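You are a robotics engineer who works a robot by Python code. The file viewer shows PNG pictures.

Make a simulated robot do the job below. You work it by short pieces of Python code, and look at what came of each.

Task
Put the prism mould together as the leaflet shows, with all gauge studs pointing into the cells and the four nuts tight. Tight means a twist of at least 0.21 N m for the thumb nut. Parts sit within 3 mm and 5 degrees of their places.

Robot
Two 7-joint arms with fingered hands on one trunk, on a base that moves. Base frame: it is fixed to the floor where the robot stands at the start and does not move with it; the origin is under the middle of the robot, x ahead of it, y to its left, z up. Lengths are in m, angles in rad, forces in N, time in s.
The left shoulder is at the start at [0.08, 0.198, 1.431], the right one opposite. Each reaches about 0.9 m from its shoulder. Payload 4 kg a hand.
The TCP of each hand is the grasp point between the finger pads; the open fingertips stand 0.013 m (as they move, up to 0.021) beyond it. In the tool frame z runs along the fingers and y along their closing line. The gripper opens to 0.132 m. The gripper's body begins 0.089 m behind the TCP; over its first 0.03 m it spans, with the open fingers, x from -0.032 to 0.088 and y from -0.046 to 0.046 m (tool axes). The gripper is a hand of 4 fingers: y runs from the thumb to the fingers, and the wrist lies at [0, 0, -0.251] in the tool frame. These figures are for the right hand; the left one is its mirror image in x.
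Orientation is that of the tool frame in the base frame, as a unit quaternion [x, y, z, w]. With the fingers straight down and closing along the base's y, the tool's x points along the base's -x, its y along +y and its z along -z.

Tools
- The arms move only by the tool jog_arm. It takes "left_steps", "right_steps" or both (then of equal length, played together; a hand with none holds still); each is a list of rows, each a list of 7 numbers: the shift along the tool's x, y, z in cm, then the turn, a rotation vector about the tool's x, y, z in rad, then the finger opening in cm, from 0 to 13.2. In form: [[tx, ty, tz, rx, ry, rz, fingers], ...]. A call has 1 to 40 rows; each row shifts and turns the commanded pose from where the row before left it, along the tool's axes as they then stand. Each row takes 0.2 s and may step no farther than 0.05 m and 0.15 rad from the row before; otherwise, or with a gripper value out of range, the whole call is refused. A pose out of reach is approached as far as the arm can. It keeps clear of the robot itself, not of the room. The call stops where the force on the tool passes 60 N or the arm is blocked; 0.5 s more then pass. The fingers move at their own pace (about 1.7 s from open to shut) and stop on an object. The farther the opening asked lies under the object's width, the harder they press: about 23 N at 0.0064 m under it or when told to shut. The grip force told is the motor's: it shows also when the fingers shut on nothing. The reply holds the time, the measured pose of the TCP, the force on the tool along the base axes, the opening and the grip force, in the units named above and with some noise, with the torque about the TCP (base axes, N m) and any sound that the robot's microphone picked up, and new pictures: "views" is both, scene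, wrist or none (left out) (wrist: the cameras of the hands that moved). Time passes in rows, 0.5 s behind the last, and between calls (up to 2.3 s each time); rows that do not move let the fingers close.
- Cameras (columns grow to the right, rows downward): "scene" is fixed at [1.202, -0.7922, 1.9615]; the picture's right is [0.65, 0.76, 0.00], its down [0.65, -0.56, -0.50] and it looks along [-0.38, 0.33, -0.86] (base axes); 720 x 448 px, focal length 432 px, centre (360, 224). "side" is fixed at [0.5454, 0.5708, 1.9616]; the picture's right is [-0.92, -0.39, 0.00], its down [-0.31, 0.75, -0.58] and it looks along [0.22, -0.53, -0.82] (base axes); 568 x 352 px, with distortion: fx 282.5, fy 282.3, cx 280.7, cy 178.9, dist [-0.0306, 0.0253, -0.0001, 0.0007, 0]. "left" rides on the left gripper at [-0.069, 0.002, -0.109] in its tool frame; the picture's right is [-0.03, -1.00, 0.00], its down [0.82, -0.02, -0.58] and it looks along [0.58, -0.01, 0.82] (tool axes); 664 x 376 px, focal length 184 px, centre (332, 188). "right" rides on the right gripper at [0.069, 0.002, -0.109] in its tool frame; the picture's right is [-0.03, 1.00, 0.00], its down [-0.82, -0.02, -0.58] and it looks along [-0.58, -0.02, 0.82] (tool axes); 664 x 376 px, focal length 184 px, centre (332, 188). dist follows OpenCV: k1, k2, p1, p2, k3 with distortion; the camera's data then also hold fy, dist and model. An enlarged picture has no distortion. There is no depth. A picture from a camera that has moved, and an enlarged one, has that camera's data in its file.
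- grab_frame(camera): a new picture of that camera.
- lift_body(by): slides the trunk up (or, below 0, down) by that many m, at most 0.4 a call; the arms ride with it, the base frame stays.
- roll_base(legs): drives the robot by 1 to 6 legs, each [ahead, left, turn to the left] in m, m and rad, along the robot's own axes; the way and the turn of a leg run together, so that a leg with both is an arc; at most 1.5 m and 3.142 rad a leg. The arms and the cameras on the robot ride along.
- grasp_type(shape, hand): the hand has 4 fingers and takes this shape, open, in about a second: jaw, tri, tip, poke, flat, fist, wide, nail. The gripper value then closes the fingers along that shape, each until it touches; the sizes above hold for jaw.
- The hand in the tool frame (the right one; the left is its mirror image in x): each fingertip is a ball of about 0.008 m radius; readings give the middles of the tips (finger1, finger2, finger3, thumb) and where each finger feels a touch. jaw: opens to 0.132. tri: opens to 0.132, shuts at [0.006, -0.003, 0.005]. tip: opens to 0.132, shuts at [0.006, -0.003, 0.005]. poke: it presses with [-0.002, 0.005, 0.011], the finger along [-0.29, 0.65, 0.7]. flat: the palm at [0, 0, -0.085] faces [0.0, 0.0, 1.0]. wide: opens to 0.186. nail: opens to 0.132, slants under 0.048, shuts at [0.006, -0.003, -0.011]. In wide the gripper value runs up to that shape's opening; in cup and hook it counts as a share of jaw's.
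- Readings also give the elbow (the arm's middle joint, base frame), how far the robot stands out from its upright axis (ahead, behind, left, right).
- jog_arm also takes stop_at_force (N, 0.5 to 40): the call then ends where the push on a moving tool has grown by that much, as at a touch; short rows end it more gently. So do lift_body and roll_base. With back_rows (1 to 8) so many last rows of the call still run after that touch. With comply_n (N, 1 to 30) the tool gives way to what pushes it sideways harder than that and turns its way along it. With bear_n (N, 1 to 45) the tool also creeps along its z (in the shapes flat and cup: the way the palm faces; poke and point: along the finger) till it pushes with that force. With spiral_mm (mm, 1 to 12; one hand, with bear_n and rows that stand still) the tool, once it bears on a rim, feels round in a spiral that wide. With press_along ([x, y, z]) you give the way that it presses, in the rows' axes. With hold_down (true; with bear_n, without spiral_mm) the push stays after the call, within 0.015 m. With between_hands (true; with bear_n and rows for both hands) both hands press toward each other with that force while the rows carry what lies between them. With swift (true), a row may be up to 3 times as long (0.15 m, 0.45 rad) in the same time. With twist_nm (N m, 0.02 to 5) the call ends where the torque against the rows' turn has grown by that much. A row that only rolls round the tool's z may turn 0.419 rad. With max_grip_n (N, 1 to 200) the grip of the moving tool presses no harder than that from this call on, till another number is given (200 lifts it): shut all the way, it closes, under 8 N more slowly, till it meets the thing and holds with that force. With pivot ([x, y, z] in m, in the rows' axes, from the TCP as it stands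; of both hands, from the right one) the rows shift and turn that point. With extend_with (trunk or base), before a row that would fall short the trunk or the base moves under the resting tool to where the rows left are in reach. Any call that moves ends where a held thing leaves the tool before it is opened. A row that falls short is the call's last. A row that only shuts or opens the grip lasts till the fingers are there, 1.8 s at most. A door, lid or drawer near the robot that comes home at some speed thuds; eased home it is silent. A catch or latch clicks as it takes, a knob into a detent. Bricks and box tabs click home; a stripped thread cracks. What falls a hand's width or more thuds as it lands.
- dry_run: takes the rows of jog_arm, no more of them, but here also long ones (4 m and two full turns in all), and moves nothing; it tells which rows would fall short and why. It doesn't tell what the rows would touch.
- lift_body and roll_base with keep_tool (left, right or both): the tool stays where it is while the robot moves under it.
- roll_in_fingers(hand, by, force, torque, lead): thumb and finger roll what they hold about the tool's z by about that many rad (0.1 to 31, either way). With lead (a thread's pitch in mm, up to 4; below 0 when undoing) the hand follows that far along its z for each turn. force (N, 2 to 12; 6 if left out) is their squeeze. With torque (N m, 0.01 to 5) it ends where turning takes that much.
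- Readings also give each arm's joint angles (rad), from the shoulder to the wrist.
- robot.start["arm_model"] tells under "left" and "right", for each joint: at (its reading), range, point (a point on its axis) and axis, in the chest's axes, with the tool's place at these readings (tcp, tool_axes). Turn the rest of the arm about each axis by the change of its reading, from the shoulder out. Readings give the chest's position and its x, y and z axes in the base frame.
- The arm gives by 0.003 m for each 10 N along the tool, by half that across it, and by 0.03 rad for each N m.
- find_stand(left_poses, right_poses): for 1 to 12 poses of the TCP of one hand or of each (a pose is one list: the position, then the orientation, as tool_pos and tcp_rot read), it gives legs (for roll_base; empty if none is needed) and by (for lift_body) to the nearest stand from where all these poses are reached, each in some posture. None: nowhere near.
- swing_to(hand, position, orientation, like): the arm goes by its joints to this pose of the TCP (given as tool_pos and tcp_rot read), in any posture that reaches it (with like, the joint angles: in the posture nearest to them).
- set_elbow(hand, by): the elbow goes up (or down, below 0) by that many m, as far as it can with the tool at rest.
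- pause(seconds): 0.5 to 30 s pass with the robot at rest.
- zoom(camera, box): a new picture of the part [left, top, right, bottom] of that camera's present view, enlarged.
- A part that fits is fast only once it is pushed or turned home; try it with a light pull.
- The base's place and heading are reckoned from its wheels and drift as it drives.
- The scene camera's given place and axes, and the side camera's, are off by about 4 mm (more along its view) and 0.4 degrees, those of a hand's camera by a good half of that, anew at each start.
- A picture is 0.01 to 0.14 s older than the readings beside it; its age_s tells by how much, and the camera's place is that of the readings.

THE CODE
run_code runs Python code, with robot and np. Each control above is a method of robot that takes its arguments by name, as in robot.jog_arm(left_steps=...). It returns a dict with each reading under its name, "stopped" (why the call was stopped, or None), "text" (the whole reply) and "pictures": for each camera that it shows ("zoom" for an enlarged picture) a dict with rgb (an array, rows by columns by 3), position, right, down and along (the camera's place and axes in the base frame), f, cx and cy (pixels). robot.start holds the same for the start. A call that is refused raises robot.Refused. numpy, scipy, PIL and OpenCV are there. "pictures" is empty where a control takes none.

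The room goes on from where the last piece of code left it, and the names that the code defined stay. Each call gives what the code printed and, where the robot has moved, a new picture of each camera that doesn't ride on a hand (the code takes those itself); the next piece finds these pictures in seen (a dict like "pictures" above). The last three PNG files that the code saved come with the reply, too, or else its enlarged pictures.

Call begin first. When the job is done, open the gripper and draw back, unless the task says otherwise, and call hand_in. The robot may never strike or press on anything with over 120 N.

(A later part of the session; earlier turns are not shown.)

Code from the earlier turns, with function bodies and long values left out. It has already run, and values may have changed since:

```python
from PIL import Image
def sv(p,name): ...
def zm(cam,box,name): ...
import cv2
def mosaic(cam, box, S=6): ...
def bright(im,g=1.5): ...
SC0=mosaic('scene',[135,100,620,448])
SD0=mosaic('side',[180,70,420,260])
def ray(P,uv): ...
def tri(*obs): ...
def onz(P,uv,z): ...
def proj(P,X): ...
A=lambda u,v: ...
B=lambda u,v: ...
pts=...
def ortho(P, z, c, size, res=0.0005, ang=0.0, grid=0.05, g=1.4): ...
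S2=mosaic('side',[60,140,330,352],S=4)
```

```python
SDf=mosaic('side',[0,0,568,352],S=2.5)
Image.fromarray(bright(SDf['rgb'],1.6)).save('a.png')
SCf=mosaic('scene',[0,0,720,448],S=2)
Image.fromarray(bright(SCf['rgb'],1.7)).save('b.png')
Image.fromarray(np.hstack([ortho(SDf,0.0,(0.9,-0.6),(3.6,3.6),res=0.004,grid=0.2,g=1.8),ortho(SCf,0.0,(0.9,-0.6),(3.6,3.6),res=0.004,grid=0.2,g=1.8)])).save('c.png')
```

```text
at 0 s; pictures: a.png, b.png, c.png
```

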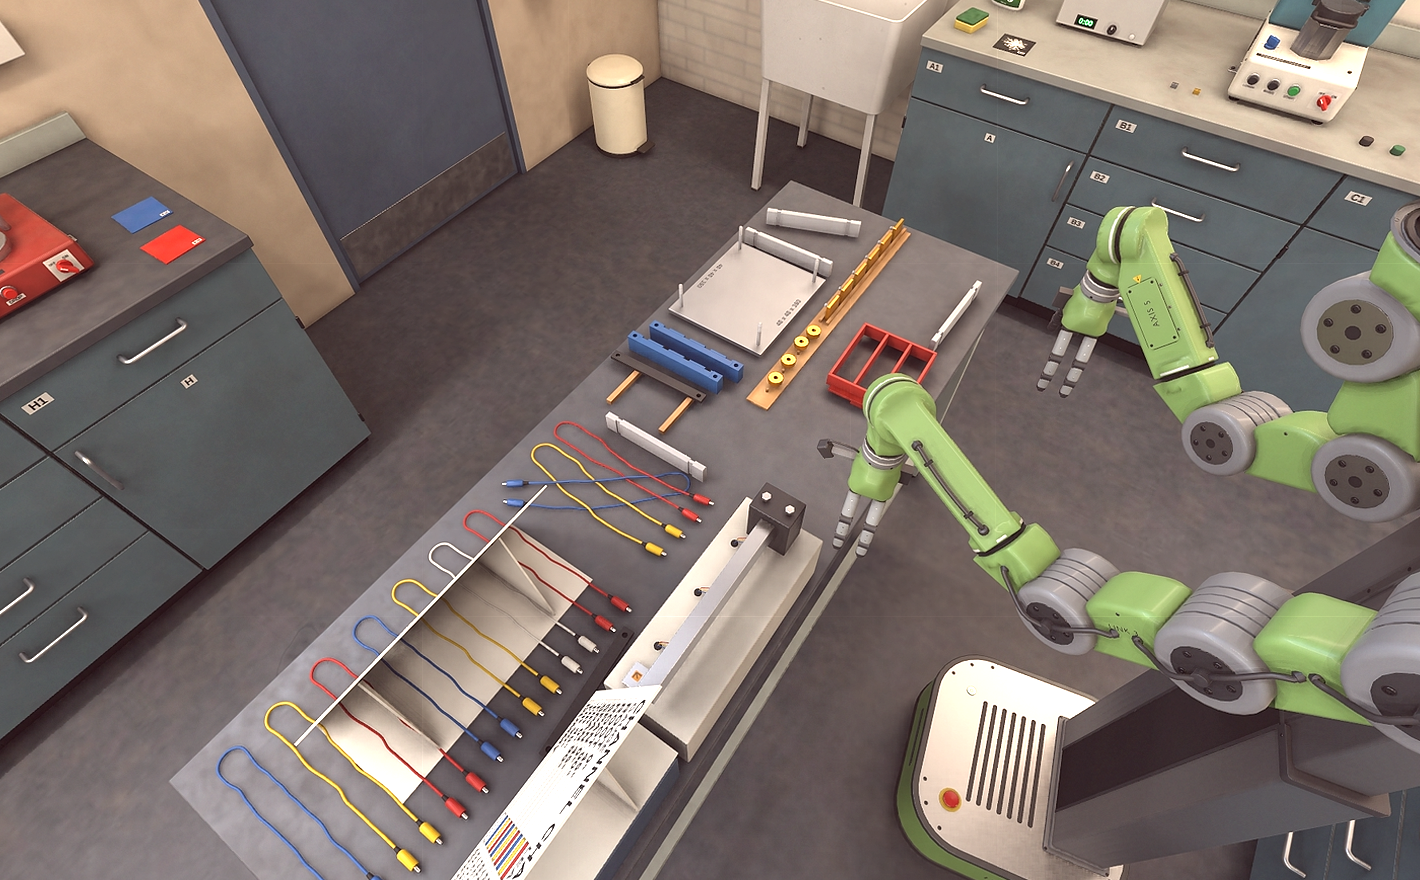

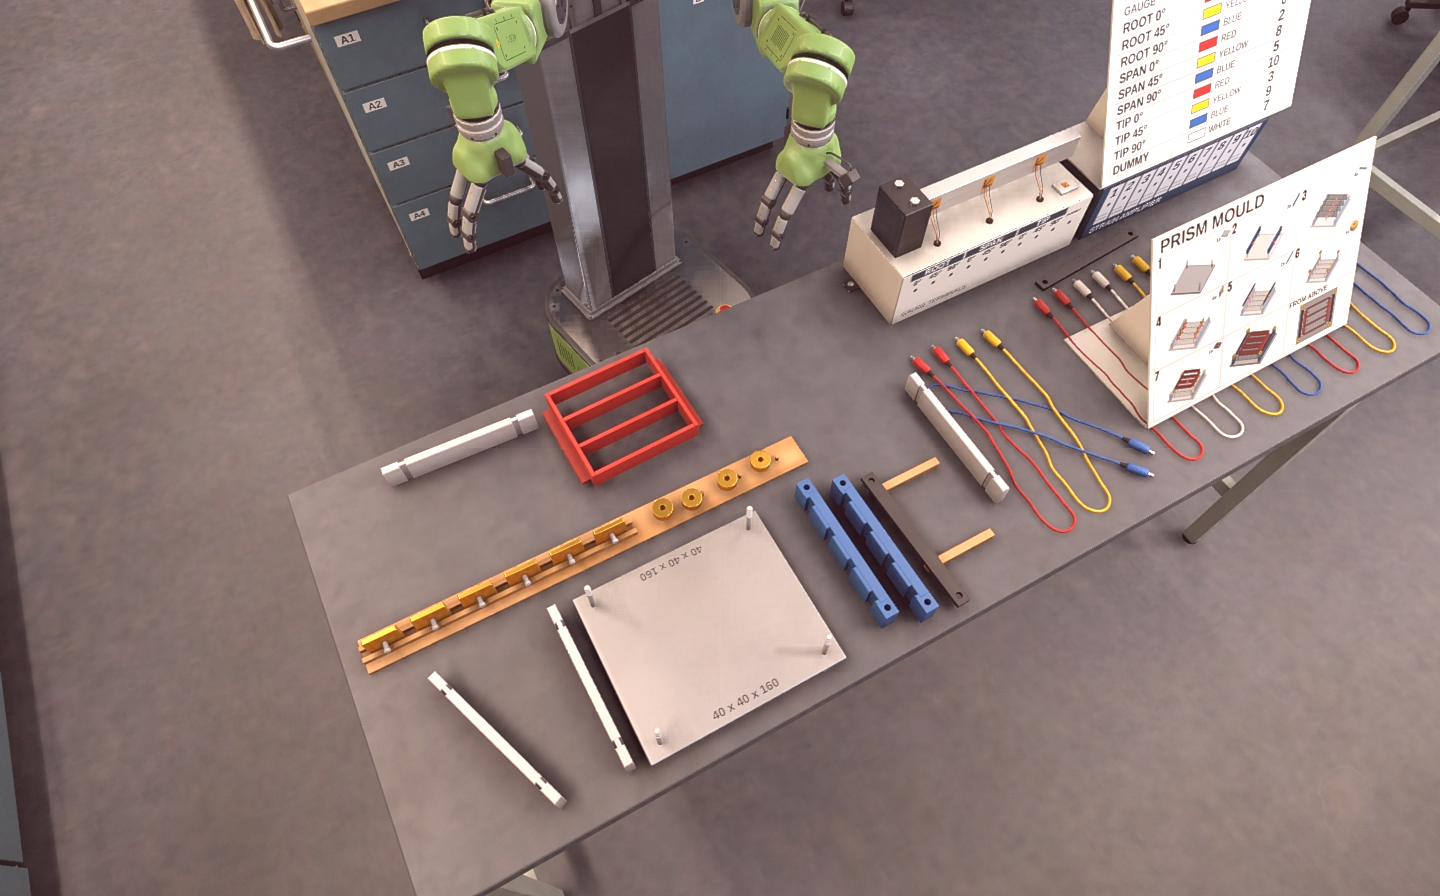

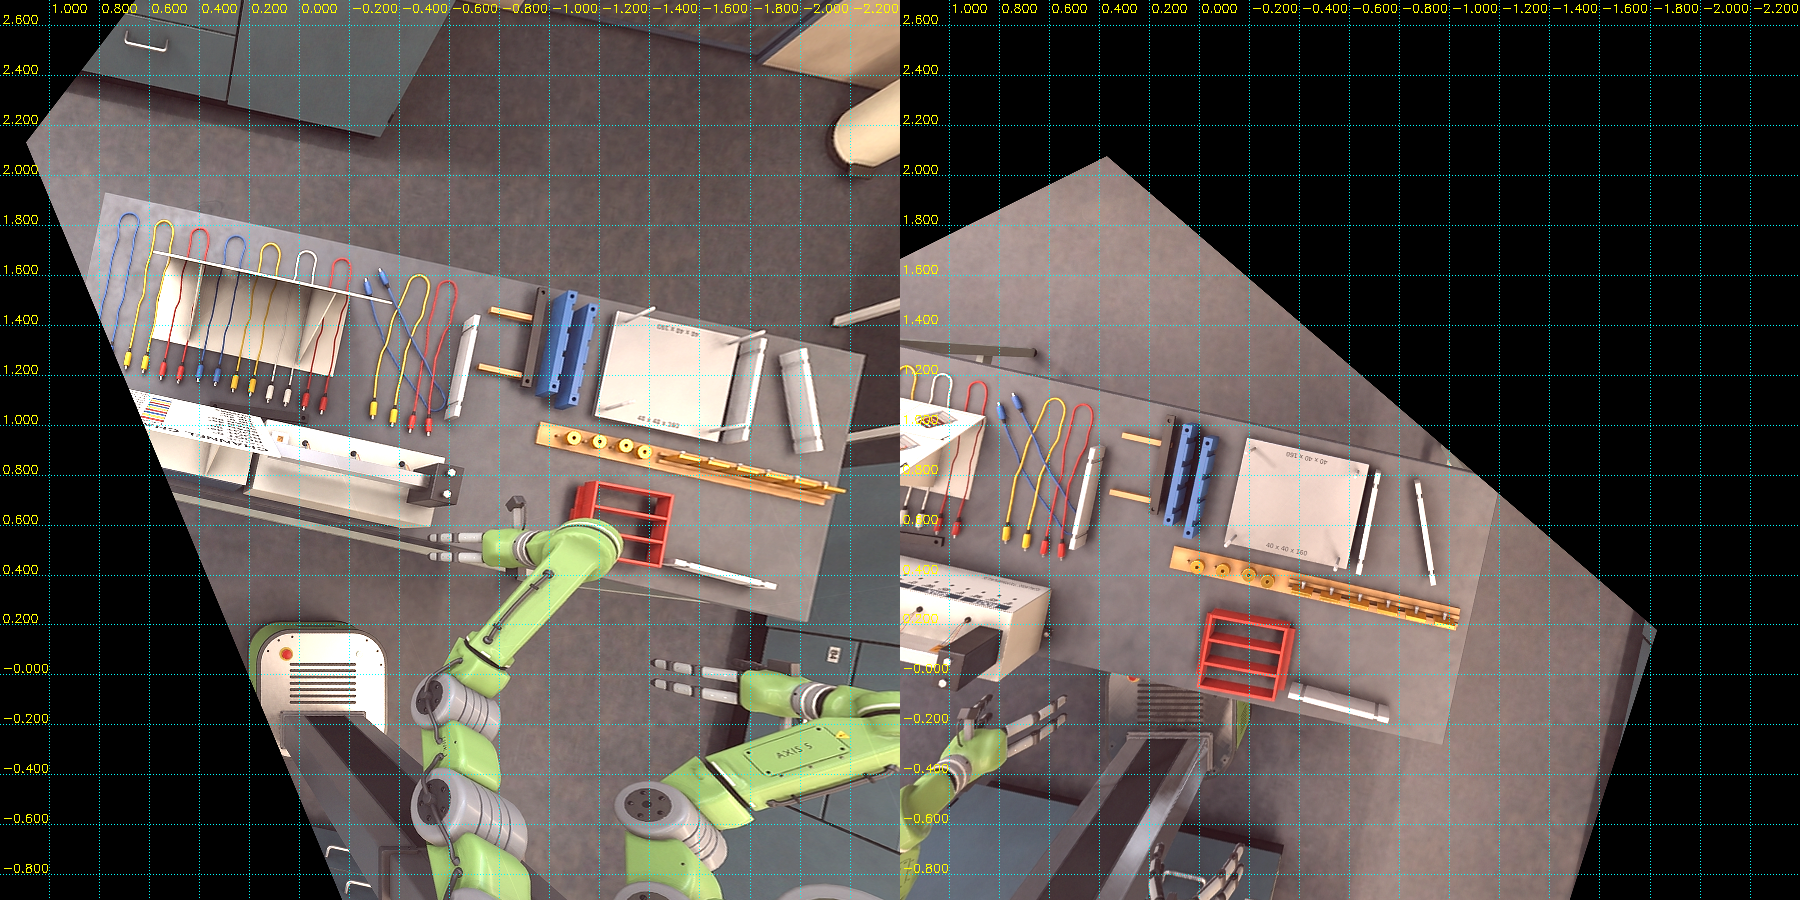

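```python
from scipy.spatial.transform import Rotation as Rot
from scipy.optimize import least_squares
AM=robot.start['arm_model']
def fk(hand,q,pts=False):
    m=AM[hand];R=np.eye(3);t=np.zeros(3);P=[]
    for i in range(7):
        p=np.array(m['point'][i]);a=np.array(m['axis'][i]);a=a/np.linalg.norm(a)
        P.append(R@p+t)
        Ri=Rot.from_rotvec(a*(q[i]-m['at'][i])).as_matrix()
        t=R@(p-Ri@p)+t;R=R@Ri
    out=(R@np.array(m['tcp'])+t,R@np.array(m['tool_axes']).T)
    return out+(np.array(P),) if pts else out
def Rdown(yaw): # yaw 0: tool x=-X, y=+Y
    return Rot.from_euler('z',yaw).as_matrix()@np.diag([-1.,1,-1])
def ik(hand,p,R,q0,w=0.002):
    rg=np.array(AM[hand]['range']);q0=np.clip(q0,rg[:,0]+0.031,rg[:,1]-0.031)
    def f(q):
        a,B=fk(hand,q);return np.r_[a-p,0.3*Rot.from_matrix(B@R.T).as_rotvec(),w*(q-q0)]
    s=least_squares(f,q0,bounds=(rg[:,0]+0.03,rg[:,1]-0.03),max_nfev=60)
    return s.x,np.linalg.norm(s.fun[:6])
TH=np.radians(-12.3);U=np.array([np.cos(TH),np.sin(TH),0]);V=np.array([-np.sin(TH),np.cos(TH),0]);M0=np.array([0.911,-0.567,0])
uv=lambda x:np.array([(x-M0)@U,(x-M0)@V,x[2]])
for px in [(290,495),(843,260),(415,890),(1436,365)]: print(uv(onz(SCf,px,0.853)))
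print('beam block',uv(tri((SC0,B(535,8)),(SD0,(759,771)))[0]))
print('leaflet top',tri((SCf,(1152,238)),(SDf,(546,487))), uv(tri((SCf,(1152,238)),(SDf,(546,487)))[0]))
for dz in (-0.54,-0.44,-0.34):
    print('dz',dz)
    for d in (0.1,0.2,0.3,0.4,0.5,0.55,0.6,0.65):
        q,e=ik('right',np.array([0.077+d,-0.196,dz]),Rdown(0),np.array([0,0.3,0.5,1.2,2,2.6,-1.3]))
        print(d,q,round(e,4))
```

```text
[-0.4625 -0.4314  0.853 ]
[-0.4624  0.5104  0.853 ]
[ 0.1119 -0.4354  0.853 ]
[0.1671 1.2126 0.853 ]
beam block [-0.3617  0.5343  1.0599]
leaflet top (array([0.9544, 0.1694, 1.1157]), np.float64(0.00327451465003793)) [-0.1144  0.7288  1.1157]
dz -0.54
0.1 [-0.0006 -0.8407  0.1333  2.3103  2.5022  1.9597  0.9307] 0.0002
0.2 [-0.0008 -0.5294  0.1889  2.113   2.3544  2.2187  0.7834] 0.0001
0.3 [-0.0006 -0.2332  0.219   1.8404  2.2956  2.3093  0.7245] 0.0001
0.4 [-0.0005  0.0714  0.2102  1.5015  2.3434  2.236   0.7722] 0.0001
0.5 [-0.0004  0.4411  0.1251  1.0713  2.4756  2.0098  0.9041] 0.0001
0.55 [-0.0004  0.7102  0.0141  0.7654  2.5799  1.8005  1.0083] 0.0001
0.6 [-0.0004  1.1109 -0.2085  0.3329  2.7329  1.4302  1.1609] 0.0149
0.65 [-0.0004  1.1329 -0.2105  0.3298  2.7571  1.3632  1.1852] 0.0513
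dz -0.44
0.1 [ 0.0002 -0.9088  0.2987  2.5356  2.1604  2.4974  0.5884] 0.0002
0.2 [-0.0003 -0.7025  0.6117  2.1424  1.8741  2.8323  0.3028] 0.0001
0.3 [-0.0003 -0.4595  0.7766  1.7345  1.8741  2.8323  0.3028] 0.0
0.4 [-0.0002  0.0063  0.4854  1.5599  1.874   2.8323  0.3028] 0.0
0.5 [-0.0002  0.443   0.1979  1.2937  2.146   2.5158  0.5747] 0.0001
0.55 [-0.0002  0.643   0.1365  1.0346  2.3097  2.288   0.7382] 0.0001
0.6 [-0.0002  0.9418 -0.0041  0.6826  2.4891  1.9842  0.9175] 0.0001
0.65 [-0.0002  1.2777 -0.2092  0.3314  2.6598  1.6177  1.0878] 0.0231
dz -0.34
0.1 [ 0.0004 -1.1219  0.6919  2.5356  1.8741  2.8323  0.3023] 0.0316
0.2 [ 0.0002 -1.1219  1.2945  1.9295  1.8741  2.8323  0.3025] 0.0253
0.3 [ 0.0001 -0.8816  1.6281  1.3162  1.8741  2.8323  0.3024] 0.0049
0.4 [ 0.0001 -0.332   1.4546  0.929   1.8741  2.8323  0.3025] 0.0001
0.5 [0.     0.2686 0.8721 0.9109 1.874  2.8323 0.3025] 0.0
0.55 [0.     0.67   0.2851 1.0965 1.8741 2.8323 0.3026] 0.0
0.6 [-0.      0.9448  0.0867  0.8655  2.2042  2.4389  0.6326] 0.0001
0.65 [ 0.      1.4216 -0.2035  0.3388  2.545   1.8741  0.973 ] 0.0067
at 0 s; pictures: none, as the robot has not moved
```

```python
print(tri((SCf,(678,259)),(SDf,(1043,845))), tri((SCf,(593,316)),(SDf,(1060,718))))
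print('estop',tri((SCf,(724,309)),(SDf,(950,797))))
r=robot.grab_frame(camera='left');sv(r['pictures']['left'],'a.png');print({k:v for k,v in r['pictures']['left'].items() if k!='rgb'})
r=robot.grab_frame(camera='right');sv(r['pictures']['right'],'b.png');print({k:v for k,v in r['pictures']['right'].items() if k!='rgb'})
print(r.keys())
print(uv(np.array([0,0,0.])))
```

```text
(array([-0.0466,  0.1383,  0.2736]), np.float64(0.0013092017400724025)) (array([-0.0473, -0.1399,  0.2691]), np.float64(0.005628777520053926))
estop (array([0.1519, 0.1219, 0.2694]), np.float64(0.0032613620990237214))
{'position': array([ 0.5958, -0.0454,  1.0951]), 'right': array([ 0.0268, -0.9997, -0.0007]), 'down': array([-0.8148, -0.0223,  0.5794]), 'along': array([-0.5792, -0.015 , -0.8151]), 'f': 184.4, 'cx': 332.0, 'cy': 188.0, 'age_s': 0.101}
{'position': array([ 0.228 , -0.423 ,  1.1658]), 'right': array([0.0252, 0.9997, 0.0005]), 'down': array([ 0.8164, -0.0208,  0.577 ]), 'along': array([ 0.5769, -0.0141, -0.8167]), 'f': 184.4, 'cx': 332.0, 'cy': 188.0, 'age_s': 0.094}
dict_keys(['stopped', 'text', 'taken', 'pictures'])
[-1.0109  0.3599  0.    ]
at 0 s; pictures: a.png, b.png
```

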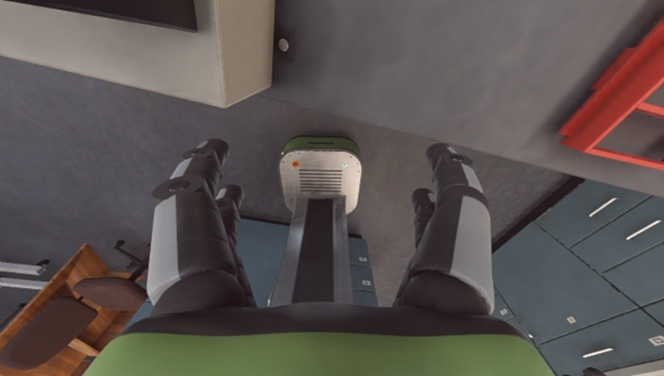

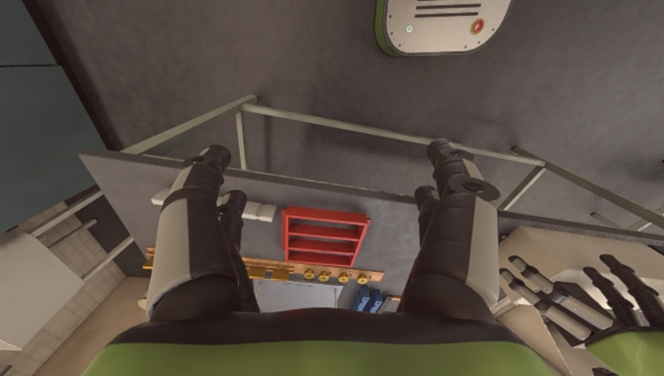

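```python
RC=mosaic('right',[0,60,664,330],S=2.5)
Image.fromarray(bright(RC['rgb'][::-1,::-1],1.7)).save('a.png')
Z=mosaic('scene',[480,0,720,200],S=6)
Image.fromarray(bright(Z['rgb'],1.5)).save('b.png')
Z2=mosaic('side',[130,170,350,352],S=6)
Image.fromarray(bright(Z2['rgb'],1.5)).save('c.png')
r0=r['pictures']['right']
for px in [(253,98),(516,150),(594,213)]: print('foot',uv(onz(r0,px,0)))
for z in (0.1,0.15,0.2,0.25): print(z,uv(onz(r0,(400,133),z)),uv(onz(SDf,(700,775),z)))
for px in [(1018,297),(1130,345),(757,187),(858,207),(620,155),(368,437),(205,568)]: print('floor',px,uv(onz(SDf,px,0.0)),uv(onz(SDf,px,0.1)))
for px in [(922,45),(1418,195),(252,240)]: print('top',px,uv(onz(SDf,px,0.9)))
```

```text
foot [-0.4265 -0.4151  0.    ]
foot [-0.4319  1.3135  0.    ]
foot [-0.0536  2.4056  0.    ]
0.1 [-0.4199  0.4539  0.1   ] [-0.4026  0.7594  0.1   ]
0.15 [-0.4329  0.4324  0.15  ] [-0.4079  0.7667  0.15  ]
0.2 [-0.446   0.4109  0.2   ] [-0.4132  0.7741  0.2   ]
0.25 [-0.459   0.3893  0.25  ] [-0.4185  0.7815  0.25  ]
floor (1018, 297) [-0.4227 -1.426   0.    ] [-0.4317 -1.3006  0.1   ]
floor (1130, 345) [-0.8646 -1.4159 -0.    ] [-0.8511 -1.2911  0.1   ]
floor (757, 187) [ 0.8219 -1.4426  0.    ] [ 0.7495 -1.3163  0.1   ]
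floor (858, 207) [ 0.3727 -1.5763  0.    ] [ 0.3232 -1.4433  0.1   ]
floor (620, 155) [ 1.4966 -1.2805  0.    ] [ 1.3897 -1.1625  0.1   ]
floor (368, 437) [1.1563 0.5218 0.    ] [1.0668 0.5479 0.1   ]
floor (205, 568) [1.1706 1.1309 0.    ] [1.0804 1.1259 0.1   ]
top (922, 45) [ 0.1406 -1.2064  0.9   ]
top (1418, 195) [-1.1792 -1.2097  0.9   ]
top (252, 240) [1.0205 0.5361 0.9   ]
at 0 s; pictures: a.png, b.png, c.png
```

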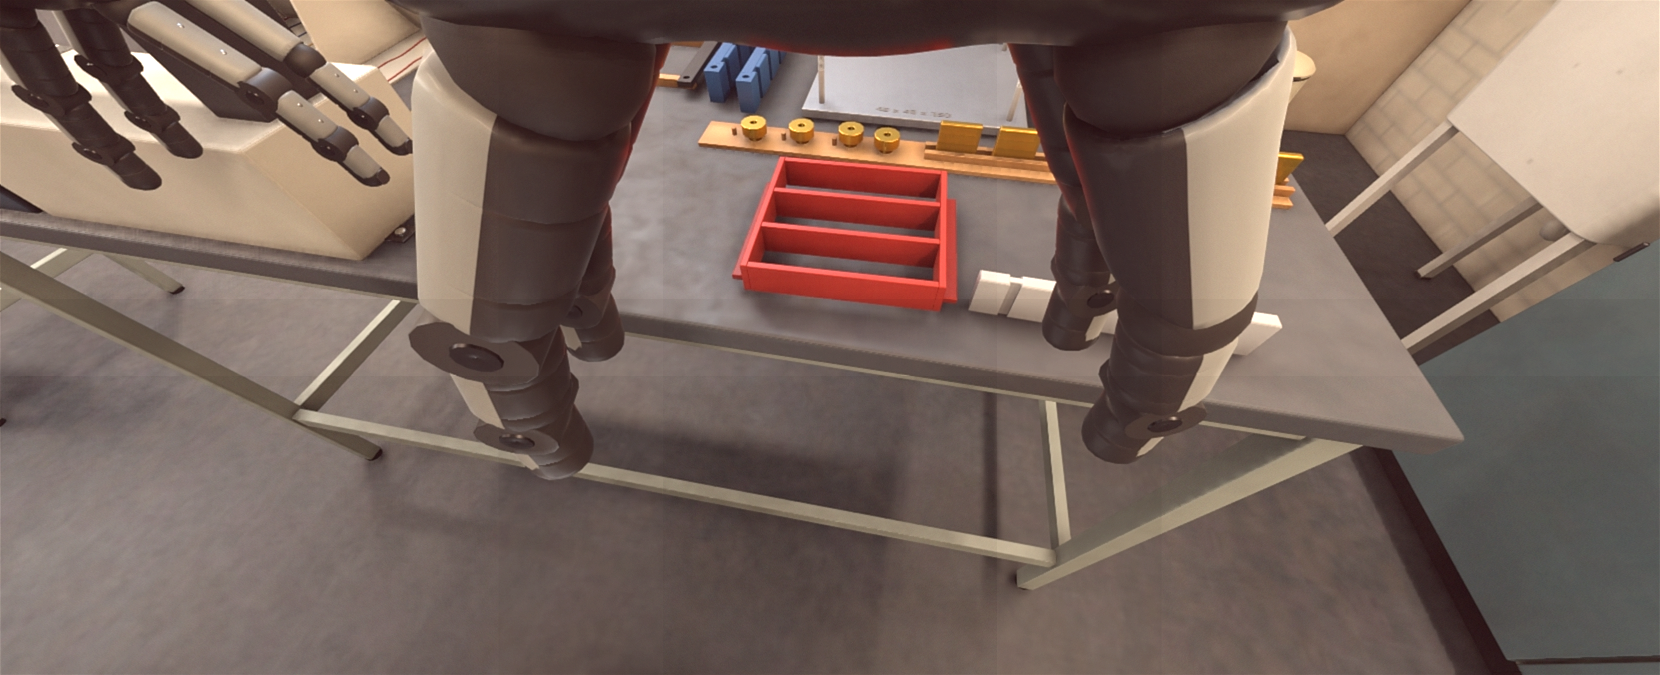

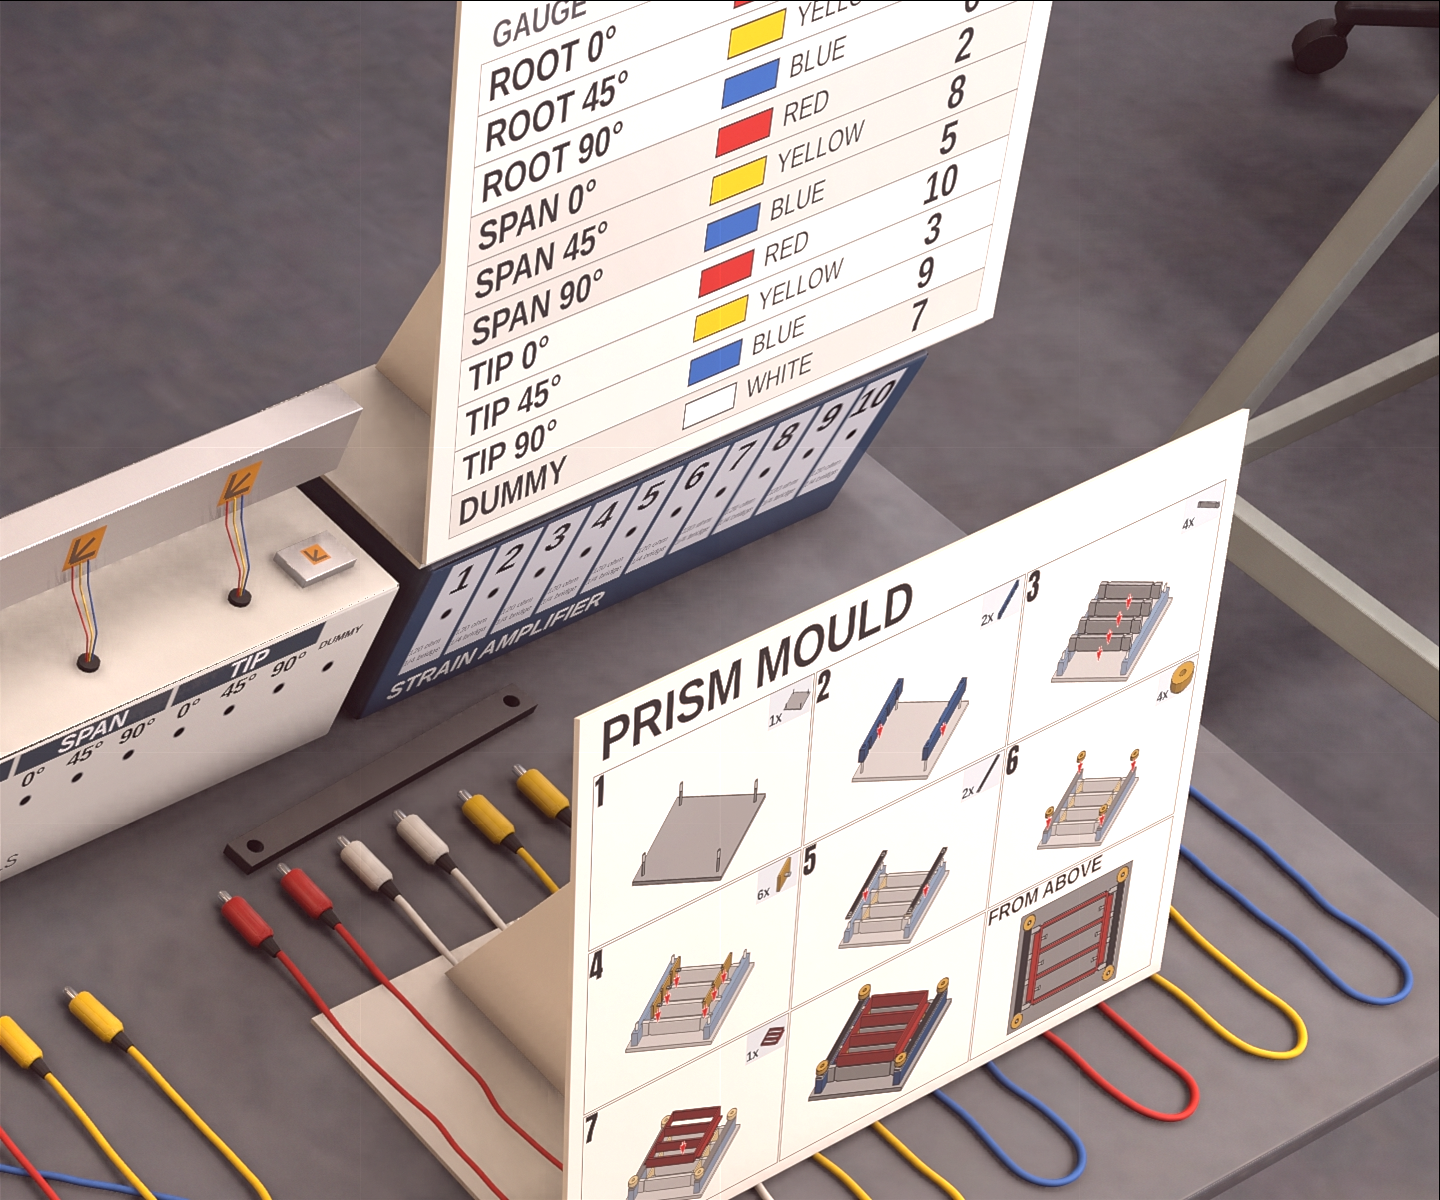

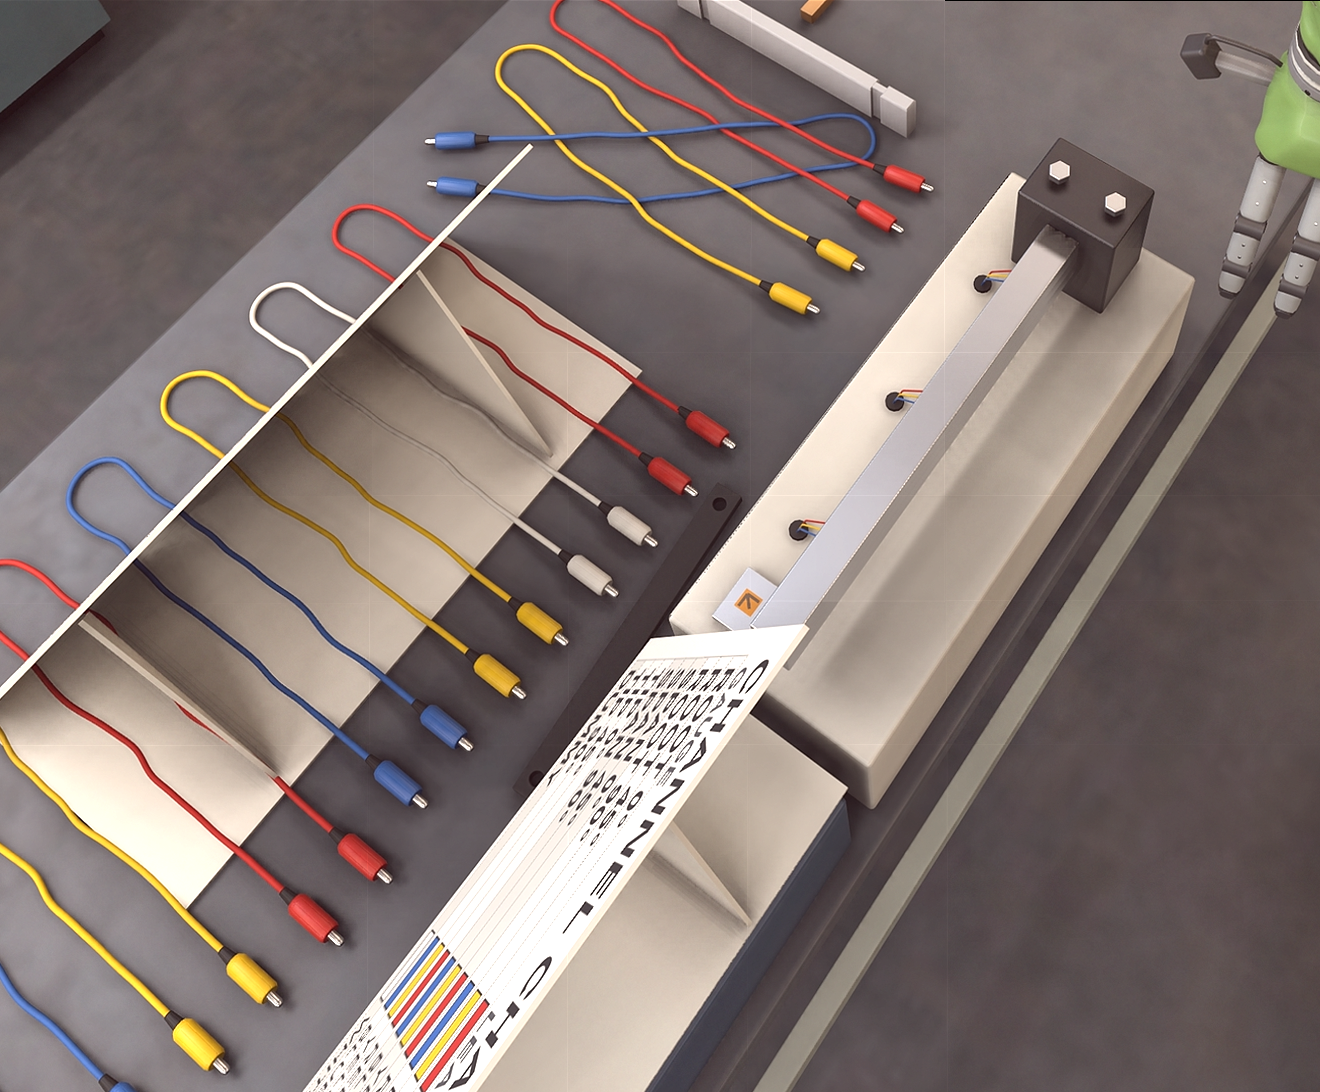

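```python
for k,(a,b) in {'box top front R':((397,587),(669,620)),'leaflet top L':((577,718),(530,147)),'bar2 h1':((254,846),(719,504)),'bar2 h2':((511,701),(536,777)),
 'plug r1':((222,894),(731,445)),'plug r2':((282,867),(694,492)),'plug w1':((342,840),(654,543)),'plug w2':((398,814),(614,594)),'plug y1':((463,793),(564,641)),'plug y2':((518,768),(521,695)),
 'stand corner':((312,1017),(640,373)),'dummy':((315,553),(747,601)),'chart bl':((424,560),(650,640))}.items():
    x,e=tri((Z,a),(Z2,b));print(k,uv(x),round(e,4))
print('box foot',uv(onz(Z,(326,735),0.853)),uv(onz(SC0,B(465,372),0.853)),'amp foot',uv(onz(Z,(358,717),0.853)),uv(onz(Z,(830,508),0.853)))
print('leaflet foot',uv(onz(Z,(1155,973),0.855)),uv(onz(SC0,B(1233,684),0.855)))
for z in (1.15,1.2,1.25,1.3):print(z,uv(onz(Z2,(806,626),z)),proj(Z,onz(Z2,(806,626),z)))
for z in (1.0,1.02,1.04):print(z,uv(onz(Z,(360,408),z)),proj(Z2,onz(Z,(360,408),z)))
Image.fromarray(ortho(Z,0.859,M0-0.22*U+0.85*V,(0.3,0.4),res=0.0004,ang=TH,grid=0.02,g=2.0)).save('a.png')
Image.fromarray(ortho(Z2,0.859,M0-0.22*U+0.85*V,(0.3,0.4),res=0.0004,ang=TH,grid=0.02,g=2.0)).save('b.png')
```

```text
box top front R [-0.3118  0.8693  0.9623] 0.0043
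leaflet top L [-0.1129  0.7279  1.1152] 0.0035
bar2 h1 [-0.2607  0.7731  0.8585] 0.0042
bar2 h2 [-0.2761  0.9724  0.8586] 0.0046
plug r1 [-0.2417  0.7357  0.8587] 0.004
plug r2 [-0.2415  0.7765  0.8588] 0.0045
plug w1 [-0.2414  0.8188  0.858 ] 0.0048
plug w2 [-0.2416  0.8595  0.8573] 0.0047
plug y1 [-0.2354  0.9009  0.8584] 0.0045
plug y2 [-0.2353  0.9415  0.8578] 0.0046
stand corner [-0.1543  0.7287  0.8531] 0.0036
dummy [-0.3454  0.8366  0.9734] 0.004
chart bl [-0.3136  0.8856  0.9724] 0.0036
box foot [-0.3064  0.8704  0.853 ] [-0.3086  0.5056  0.853 ] amp foot [-0.3085  0.8957  0.853 ] [-0.3053  1.2623  0.853 ]
leaflet foot [0.0424 1.1487 0.855 ] [0.04   0.7312 0.855 ]
1.15 [-0.4237  0.8632  1.15  ] [368.4331 159.8166]
1.2 [-0.4345  0.8737  1.2   ] [408.2645  47.1172]
1.25 [-0.4453  0.8842  1.25  ] [450.4578 -72.2649]
1.3 [-0.4562  0.8947  1.3   ] [ 495.2295 -198.9424]
1.0 [-0.3996  0.9066  1.    ] [735.0027 750.5323]
1.02 [-0.3844  0.8845  1.02  ] [735.2327 688.9037]
1.04 [-0.3692  0.8623  1.04  ] [735.4632 627.1579]
at 0 s; pictures: a.png, b.png
```

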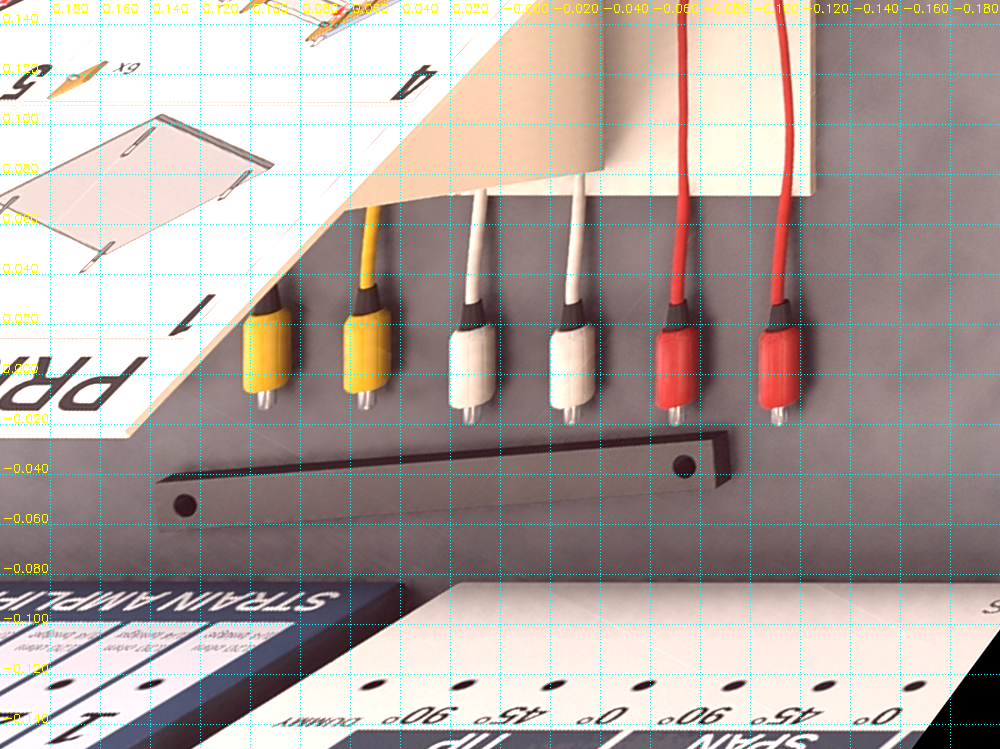

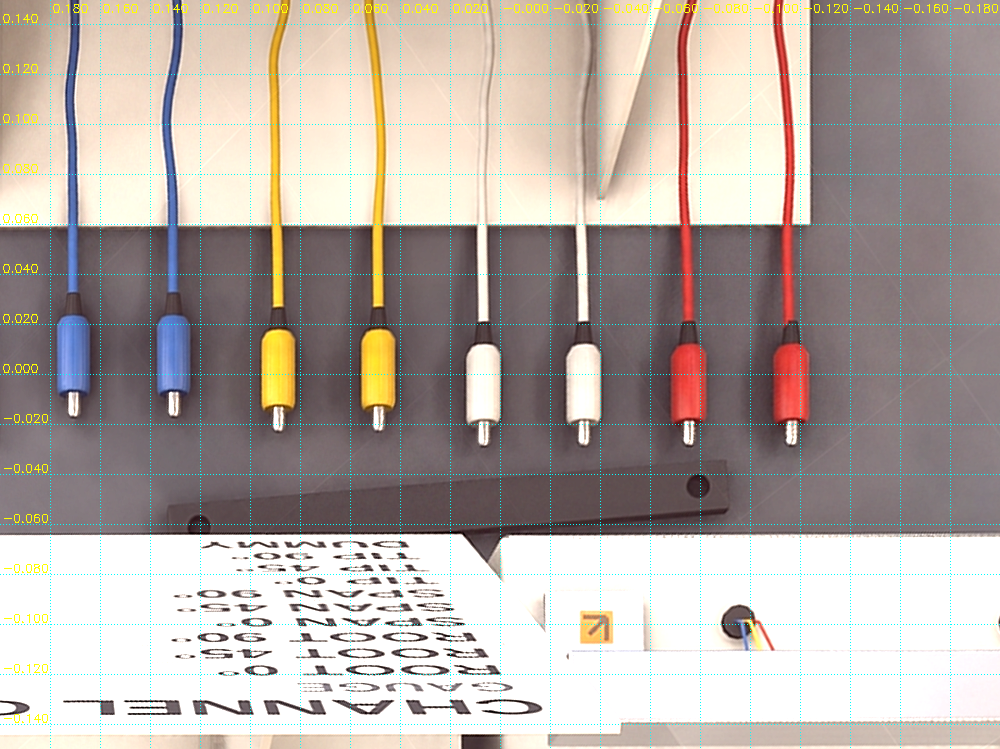

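```python
ST={}
def upd(r,show=False):
    if 'left_tool_pos' in r or 'right_tool_pos' in r: ST.update({k:v for k,v in r.items() if k not in('pictures',)})
    if r.get('stopped'): print('STOPPED:',r['stopped'])
    for k in r:
        if 'sound' in k.lower() or 'heard' in k.lower(): print(k,r[k])
    if show: print(r['text'])
    return r
upd(robot.start)
def pose(h): return np.array(ST[h+'_tool_pos'],float),Rot.from_quat(ST[h+'_tcp_rot']).as_matrix()
GR={'left':13.2,'right':13.2}
def rows_to(p0,R0,p1,R1,g0,g1,step=0.03,rstep=0.12,n=None):
    rv=Rot.from_matrix(R0.T@R1).as_rotvec();d=np.asarray(p1)-p0
    if n is None: n=max(1,int(np.ceil(np.linalg.norm(d)/step-1e-9)),int(np.ceil(np.linalg.norm(rv)/rstep-1e-9)))
    rows=[];R=R0.copy();dR=Rot.from_rotvec(rv/n).as_matrix()
    for i in range(n):
        rows.append([*map(float,R.T@d/n*100),*map(float,rv/n),float(g1)]);R=R@dR
    return rows
def jog(h,rows,**kw):
    r=None
    for i in range(0,len(rows),40):
        r=upd(robot.jog_arm(**{h+'_steps':rows[i:i+40]},**kw))
        if r['stopped']: break
    GR[h]=rows[-1][6]
    return r
def go(h,p=None,R=None,g=None,step=0.03,rstep=0.12,dry=False,**kw):
    p0,R0=pose(h)
    p=p0 if p is None else np.asarray(p,float);R=R0 if R is None else R;g=GR[h] if g is None else g
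    rows=rows_to(p0,R0,p,R,GR[h],g,step,rstep)
    if dry: return robot.dry_run(**{h+'_steps':rows[:40]})['text']
    return jog(h,rows,**kw)
def st(h):
    p,R=pose(h)
    print(h,'p',p,'uv',uv(p)[:2],'yaw %.2f'%np.degrees(np.arctan2(-R[0,1],R[1,1])),'z',R[:,2],'F',ST[h+'_ft_force'],'T',ST[h+'_wrist_torque'],'gap',ST[h+'_finger_gap'],ST[h+'_finger_force'],'q',ST[h+'_joint angles'])
r=go('left',pose('left')[0]+[-0.08,0,0.10]);print(r['text'])
P=[]
for i in range(6):
    upd(robot.pause(seconds=0.5));P.append(np.r_[ST['left_tool_pos'],ST['left_tcp_rot'],robot.grab_frame(camera='left')['pictures']['left']['position']])
print(np.array(P))
```

```text
t: 1.5
left_tool_pos: [0.4462, -0.0481, 1.0887]
left_tcp_rot: [0.0, 1.0, 0.001, 0.001]
left_ft_force: [0.4, 0.3, 0.4]
left_wrist_torque: [-0.02, 0.01, -0.01]
left_finger_gap: 0.132
left_finger_force: 0.0
left_shape: jaw
left_fingertips: [[-0.0181, 0.0742, 0.0056], [0.0183, 0.0734, 0.0051], [0.0182, -0.0735, 0.0046], [-0.0174, -0.0736, 0.0052]]
left_joint angles: [-0.59, -0.086, 1.227, 0.925, 1.827, 2.878, -2.293]
left_elbow: [0.2067, 0.1144, 1.2263]
right_tool_pos: [0.296, -0.4237, 1.055]
right_tcp_rot: [0.0, 1.0, 0.001, 0.0]
right_ft_force: [0.5, 0.3, -0.3]
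right_wrist_torque: [-0.04, -0.02, -0.05]
right_finger_gap: 0.1319
right_finger_force: 0.0
right_shape: jaw
right_fingertips: [[0.0188, 0.074, 0.0047], [-0.0185, 0.0747, 0.0055], [-0.0176, -0.0737, 0.0046], [0.0178, -0.074, 0.0046]]
right_joint angles: [0.812, -0.714, 1.408, 1.36, 1.862, 2.843, -0.52]
right_elbow: [0.0952, -0.2156, 1.1994]
left joints allow a turn about the tool's z of: [1.047, -5.236]
trunk travel left (down, up): [-0.84, 0.0]
robot x, y, heading: [-0.0009, 0.0012, 0.002]
stands out: [0.54, 0.275, 0.291, 0.507]
chest position: [0.0005, -0.0021, 1.4308]
chest axes: [[1.0, 0.0, -0.0007], [0.0, 1.0, 0.0009], [0.0007, -0.0009, 1.0]]
[[ 0.4465 -0.0464  1.0865 -0.001   1.      0.     -0.001   0.5138 -0.0451  1.197 ]
 [ 0.447  -0.0465  1.0863 -0.001   1.      0.     -0.001   0.5139 -0.047   1.1973]
 [ 0.4467 -0.0465  1.0864 -0.001   1.      0.     -0.001   0.5136 -0.0469  1.1974]
 [ 0.4467 -0.0465  1.0865 -0.001   1.      0.     -0.001   0.5136 -0.0469  1.1975]
 [ 0.4468 -0.0465  1.0864 -0.001   1.      0.     -0.001   0.5136 -0.0469  1.1974]
 [ 0.4467 -0.0465  1.0864 -0.001   1.      0.     -0.001   0.5136 -0.0469  1.1974]]
at 5 s; pictures: scene, side
```

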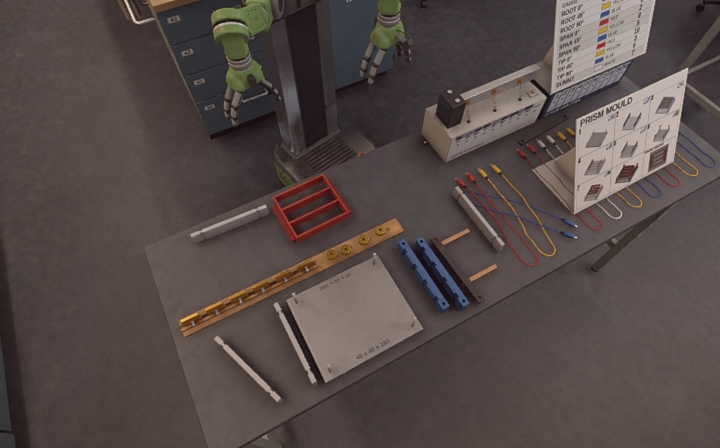

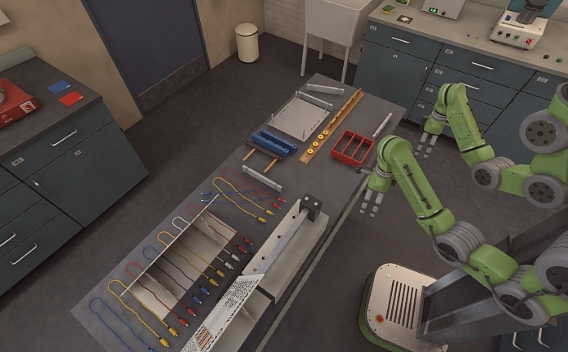

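```python
def grip(h,g,**kw):
    r=jog(h,[[0,0,0,0,0,0,g]],**kw);return r
ims=[]
for shape in ('jaw','tip','nail'):
    if shape!='jaw': upd(robot.grasp_type(shape=shape,hand='left'));GR['left']=13.2
    for g in (8,5,3,2,1):
        grip('left',g)
        print(shape,g,ST['left_finger_gap'],ST['left_fingertips'])
        if g==3:
            a=robot.grab_frame(camera='left')['pictures']['left']['rgb']
            b=robot.zoom(camera='scene',box=[330,0,450,100])['pictures']['zoom']['rgb']
            c=robot.zoom(camera='side',box=[335,150,430,225])['pictures']['zoom']['rgb']
            ims.append(np.hstack([a,cv2.resize(b,(604,376)),cv2.resize(c,(606,376))]))
Image.fromarray(bright(np.vstack(ims),1.6)).save('a.png')
```

```text
jaw 8 0.0809 [[-0.0179, 0.0492, 0.0049], [0.0181, 0.0498, 0.0047], [0.0189, -0.0477, 0.0056], [-0.0178, -0.0473, 0.0055]]
jaw 5 0.05 [[-0.0176, 0.0333, 0.005], [0.0183, 0.0331, 0.0055], [0.0181, -0.0338, 0.005], [-0.0179, -0.0327, 0.0057]]
jaw 3 0.0305 [[-0.0176, 0.0211, 0.0049], [0.0183, 0.0208, 0.0055], [0.0187, -0.0222, 0.0043], [-0.0179, -0.022, 0.0048]]
jaw 2 0.0189 [[-0.018, 0.0176, 0.0052], [0.0183, 0.0179, 0.0048], [0.0175, -0.0186, 0.0049], [-0.0175, -0.0177, 0.0059]]
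jaw 1 0.009 [[-0.0183, 0.0118, 0.0045], [0.0188, 0.0121, 0.0051], [0.0187, -0.0131, 0.0059], [-0.0185, -0.0128, 0.0057]]
tip 8 0.0789 [[-0.018, 0.0483, 0.0054], [0.0183, 0.0475, 0.0048], [0.0185, -0.0476, 0.0057], [-0.0185, -0.0475, 0.005]]
tip 5 0.0499 [[-0.018, 0.0324, 0.0051], [0.0188, 0.0333, 0.0051], [0.0183, -0.0332, 0.0053], [-0.019, -0.0326, 0.0049]]
tip 3 0.0266 [[-0.0179, 0.0187, 0.0046], [0.0175, 0.0181, 0.0041], [0.018, -0.0184, 0.0042], [-0.0176, -0.0202, 0.0048]]
tip 2 0.0166 [[-0.0179, 0.0087, 0.0012], [0.0184, 0.0099, 0.0012], [0.0178, -0.0088, 0.0022], [-0.0173, -0.0121, 0.0022]]
tip 1 0.0107 [[-0.0177, 0.0115, 0.004], [0.018, 0.0116, 0.0045], [0.0174, -0.0107, 0.0041], [-0.0178, -0.012, 0.0036]]
nail 8 0.0779 [[-0.0182, 0.0483, 0.0057], [0.0177, 0.0466, 0.0052], [0.0182, -0.0471, 0.0052], [-0.0173, -0.0478, 0.005]]
nail 5 0.0453 [[-0.0179, 0.0287, -0.0104], [0.0186, 0.029, -0.0097], [0.0188, -0.0291, -0.0105], [-0.0183, -0.0325, -0.0078]]
nail 3 0.0277 [[-0.0184, 0.0223, -0.0116], [0.0183, 0.0221, -0.0102], [0.0183, -0.0219, -0.0119], [-0.0176, -0.0229, -0.0113]]
nail 2 0.0195 [[-0.0176, 0.016, -0.0127], [0.0191, 0.0168, -0.0111], [0.0184, -0.0171, -0.0125], [-0.0182, -0.0179, -0.012]]
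nail 1 0.01 [[-0.0187, 0.012, -0.0116], [0.018, 0.0129, -0.0108], [0.0183, -0.0129, -0.0109], [-0.0181, -0.0127, -0.0112]]
at 26 s; pictures: scene, side, a.png
```

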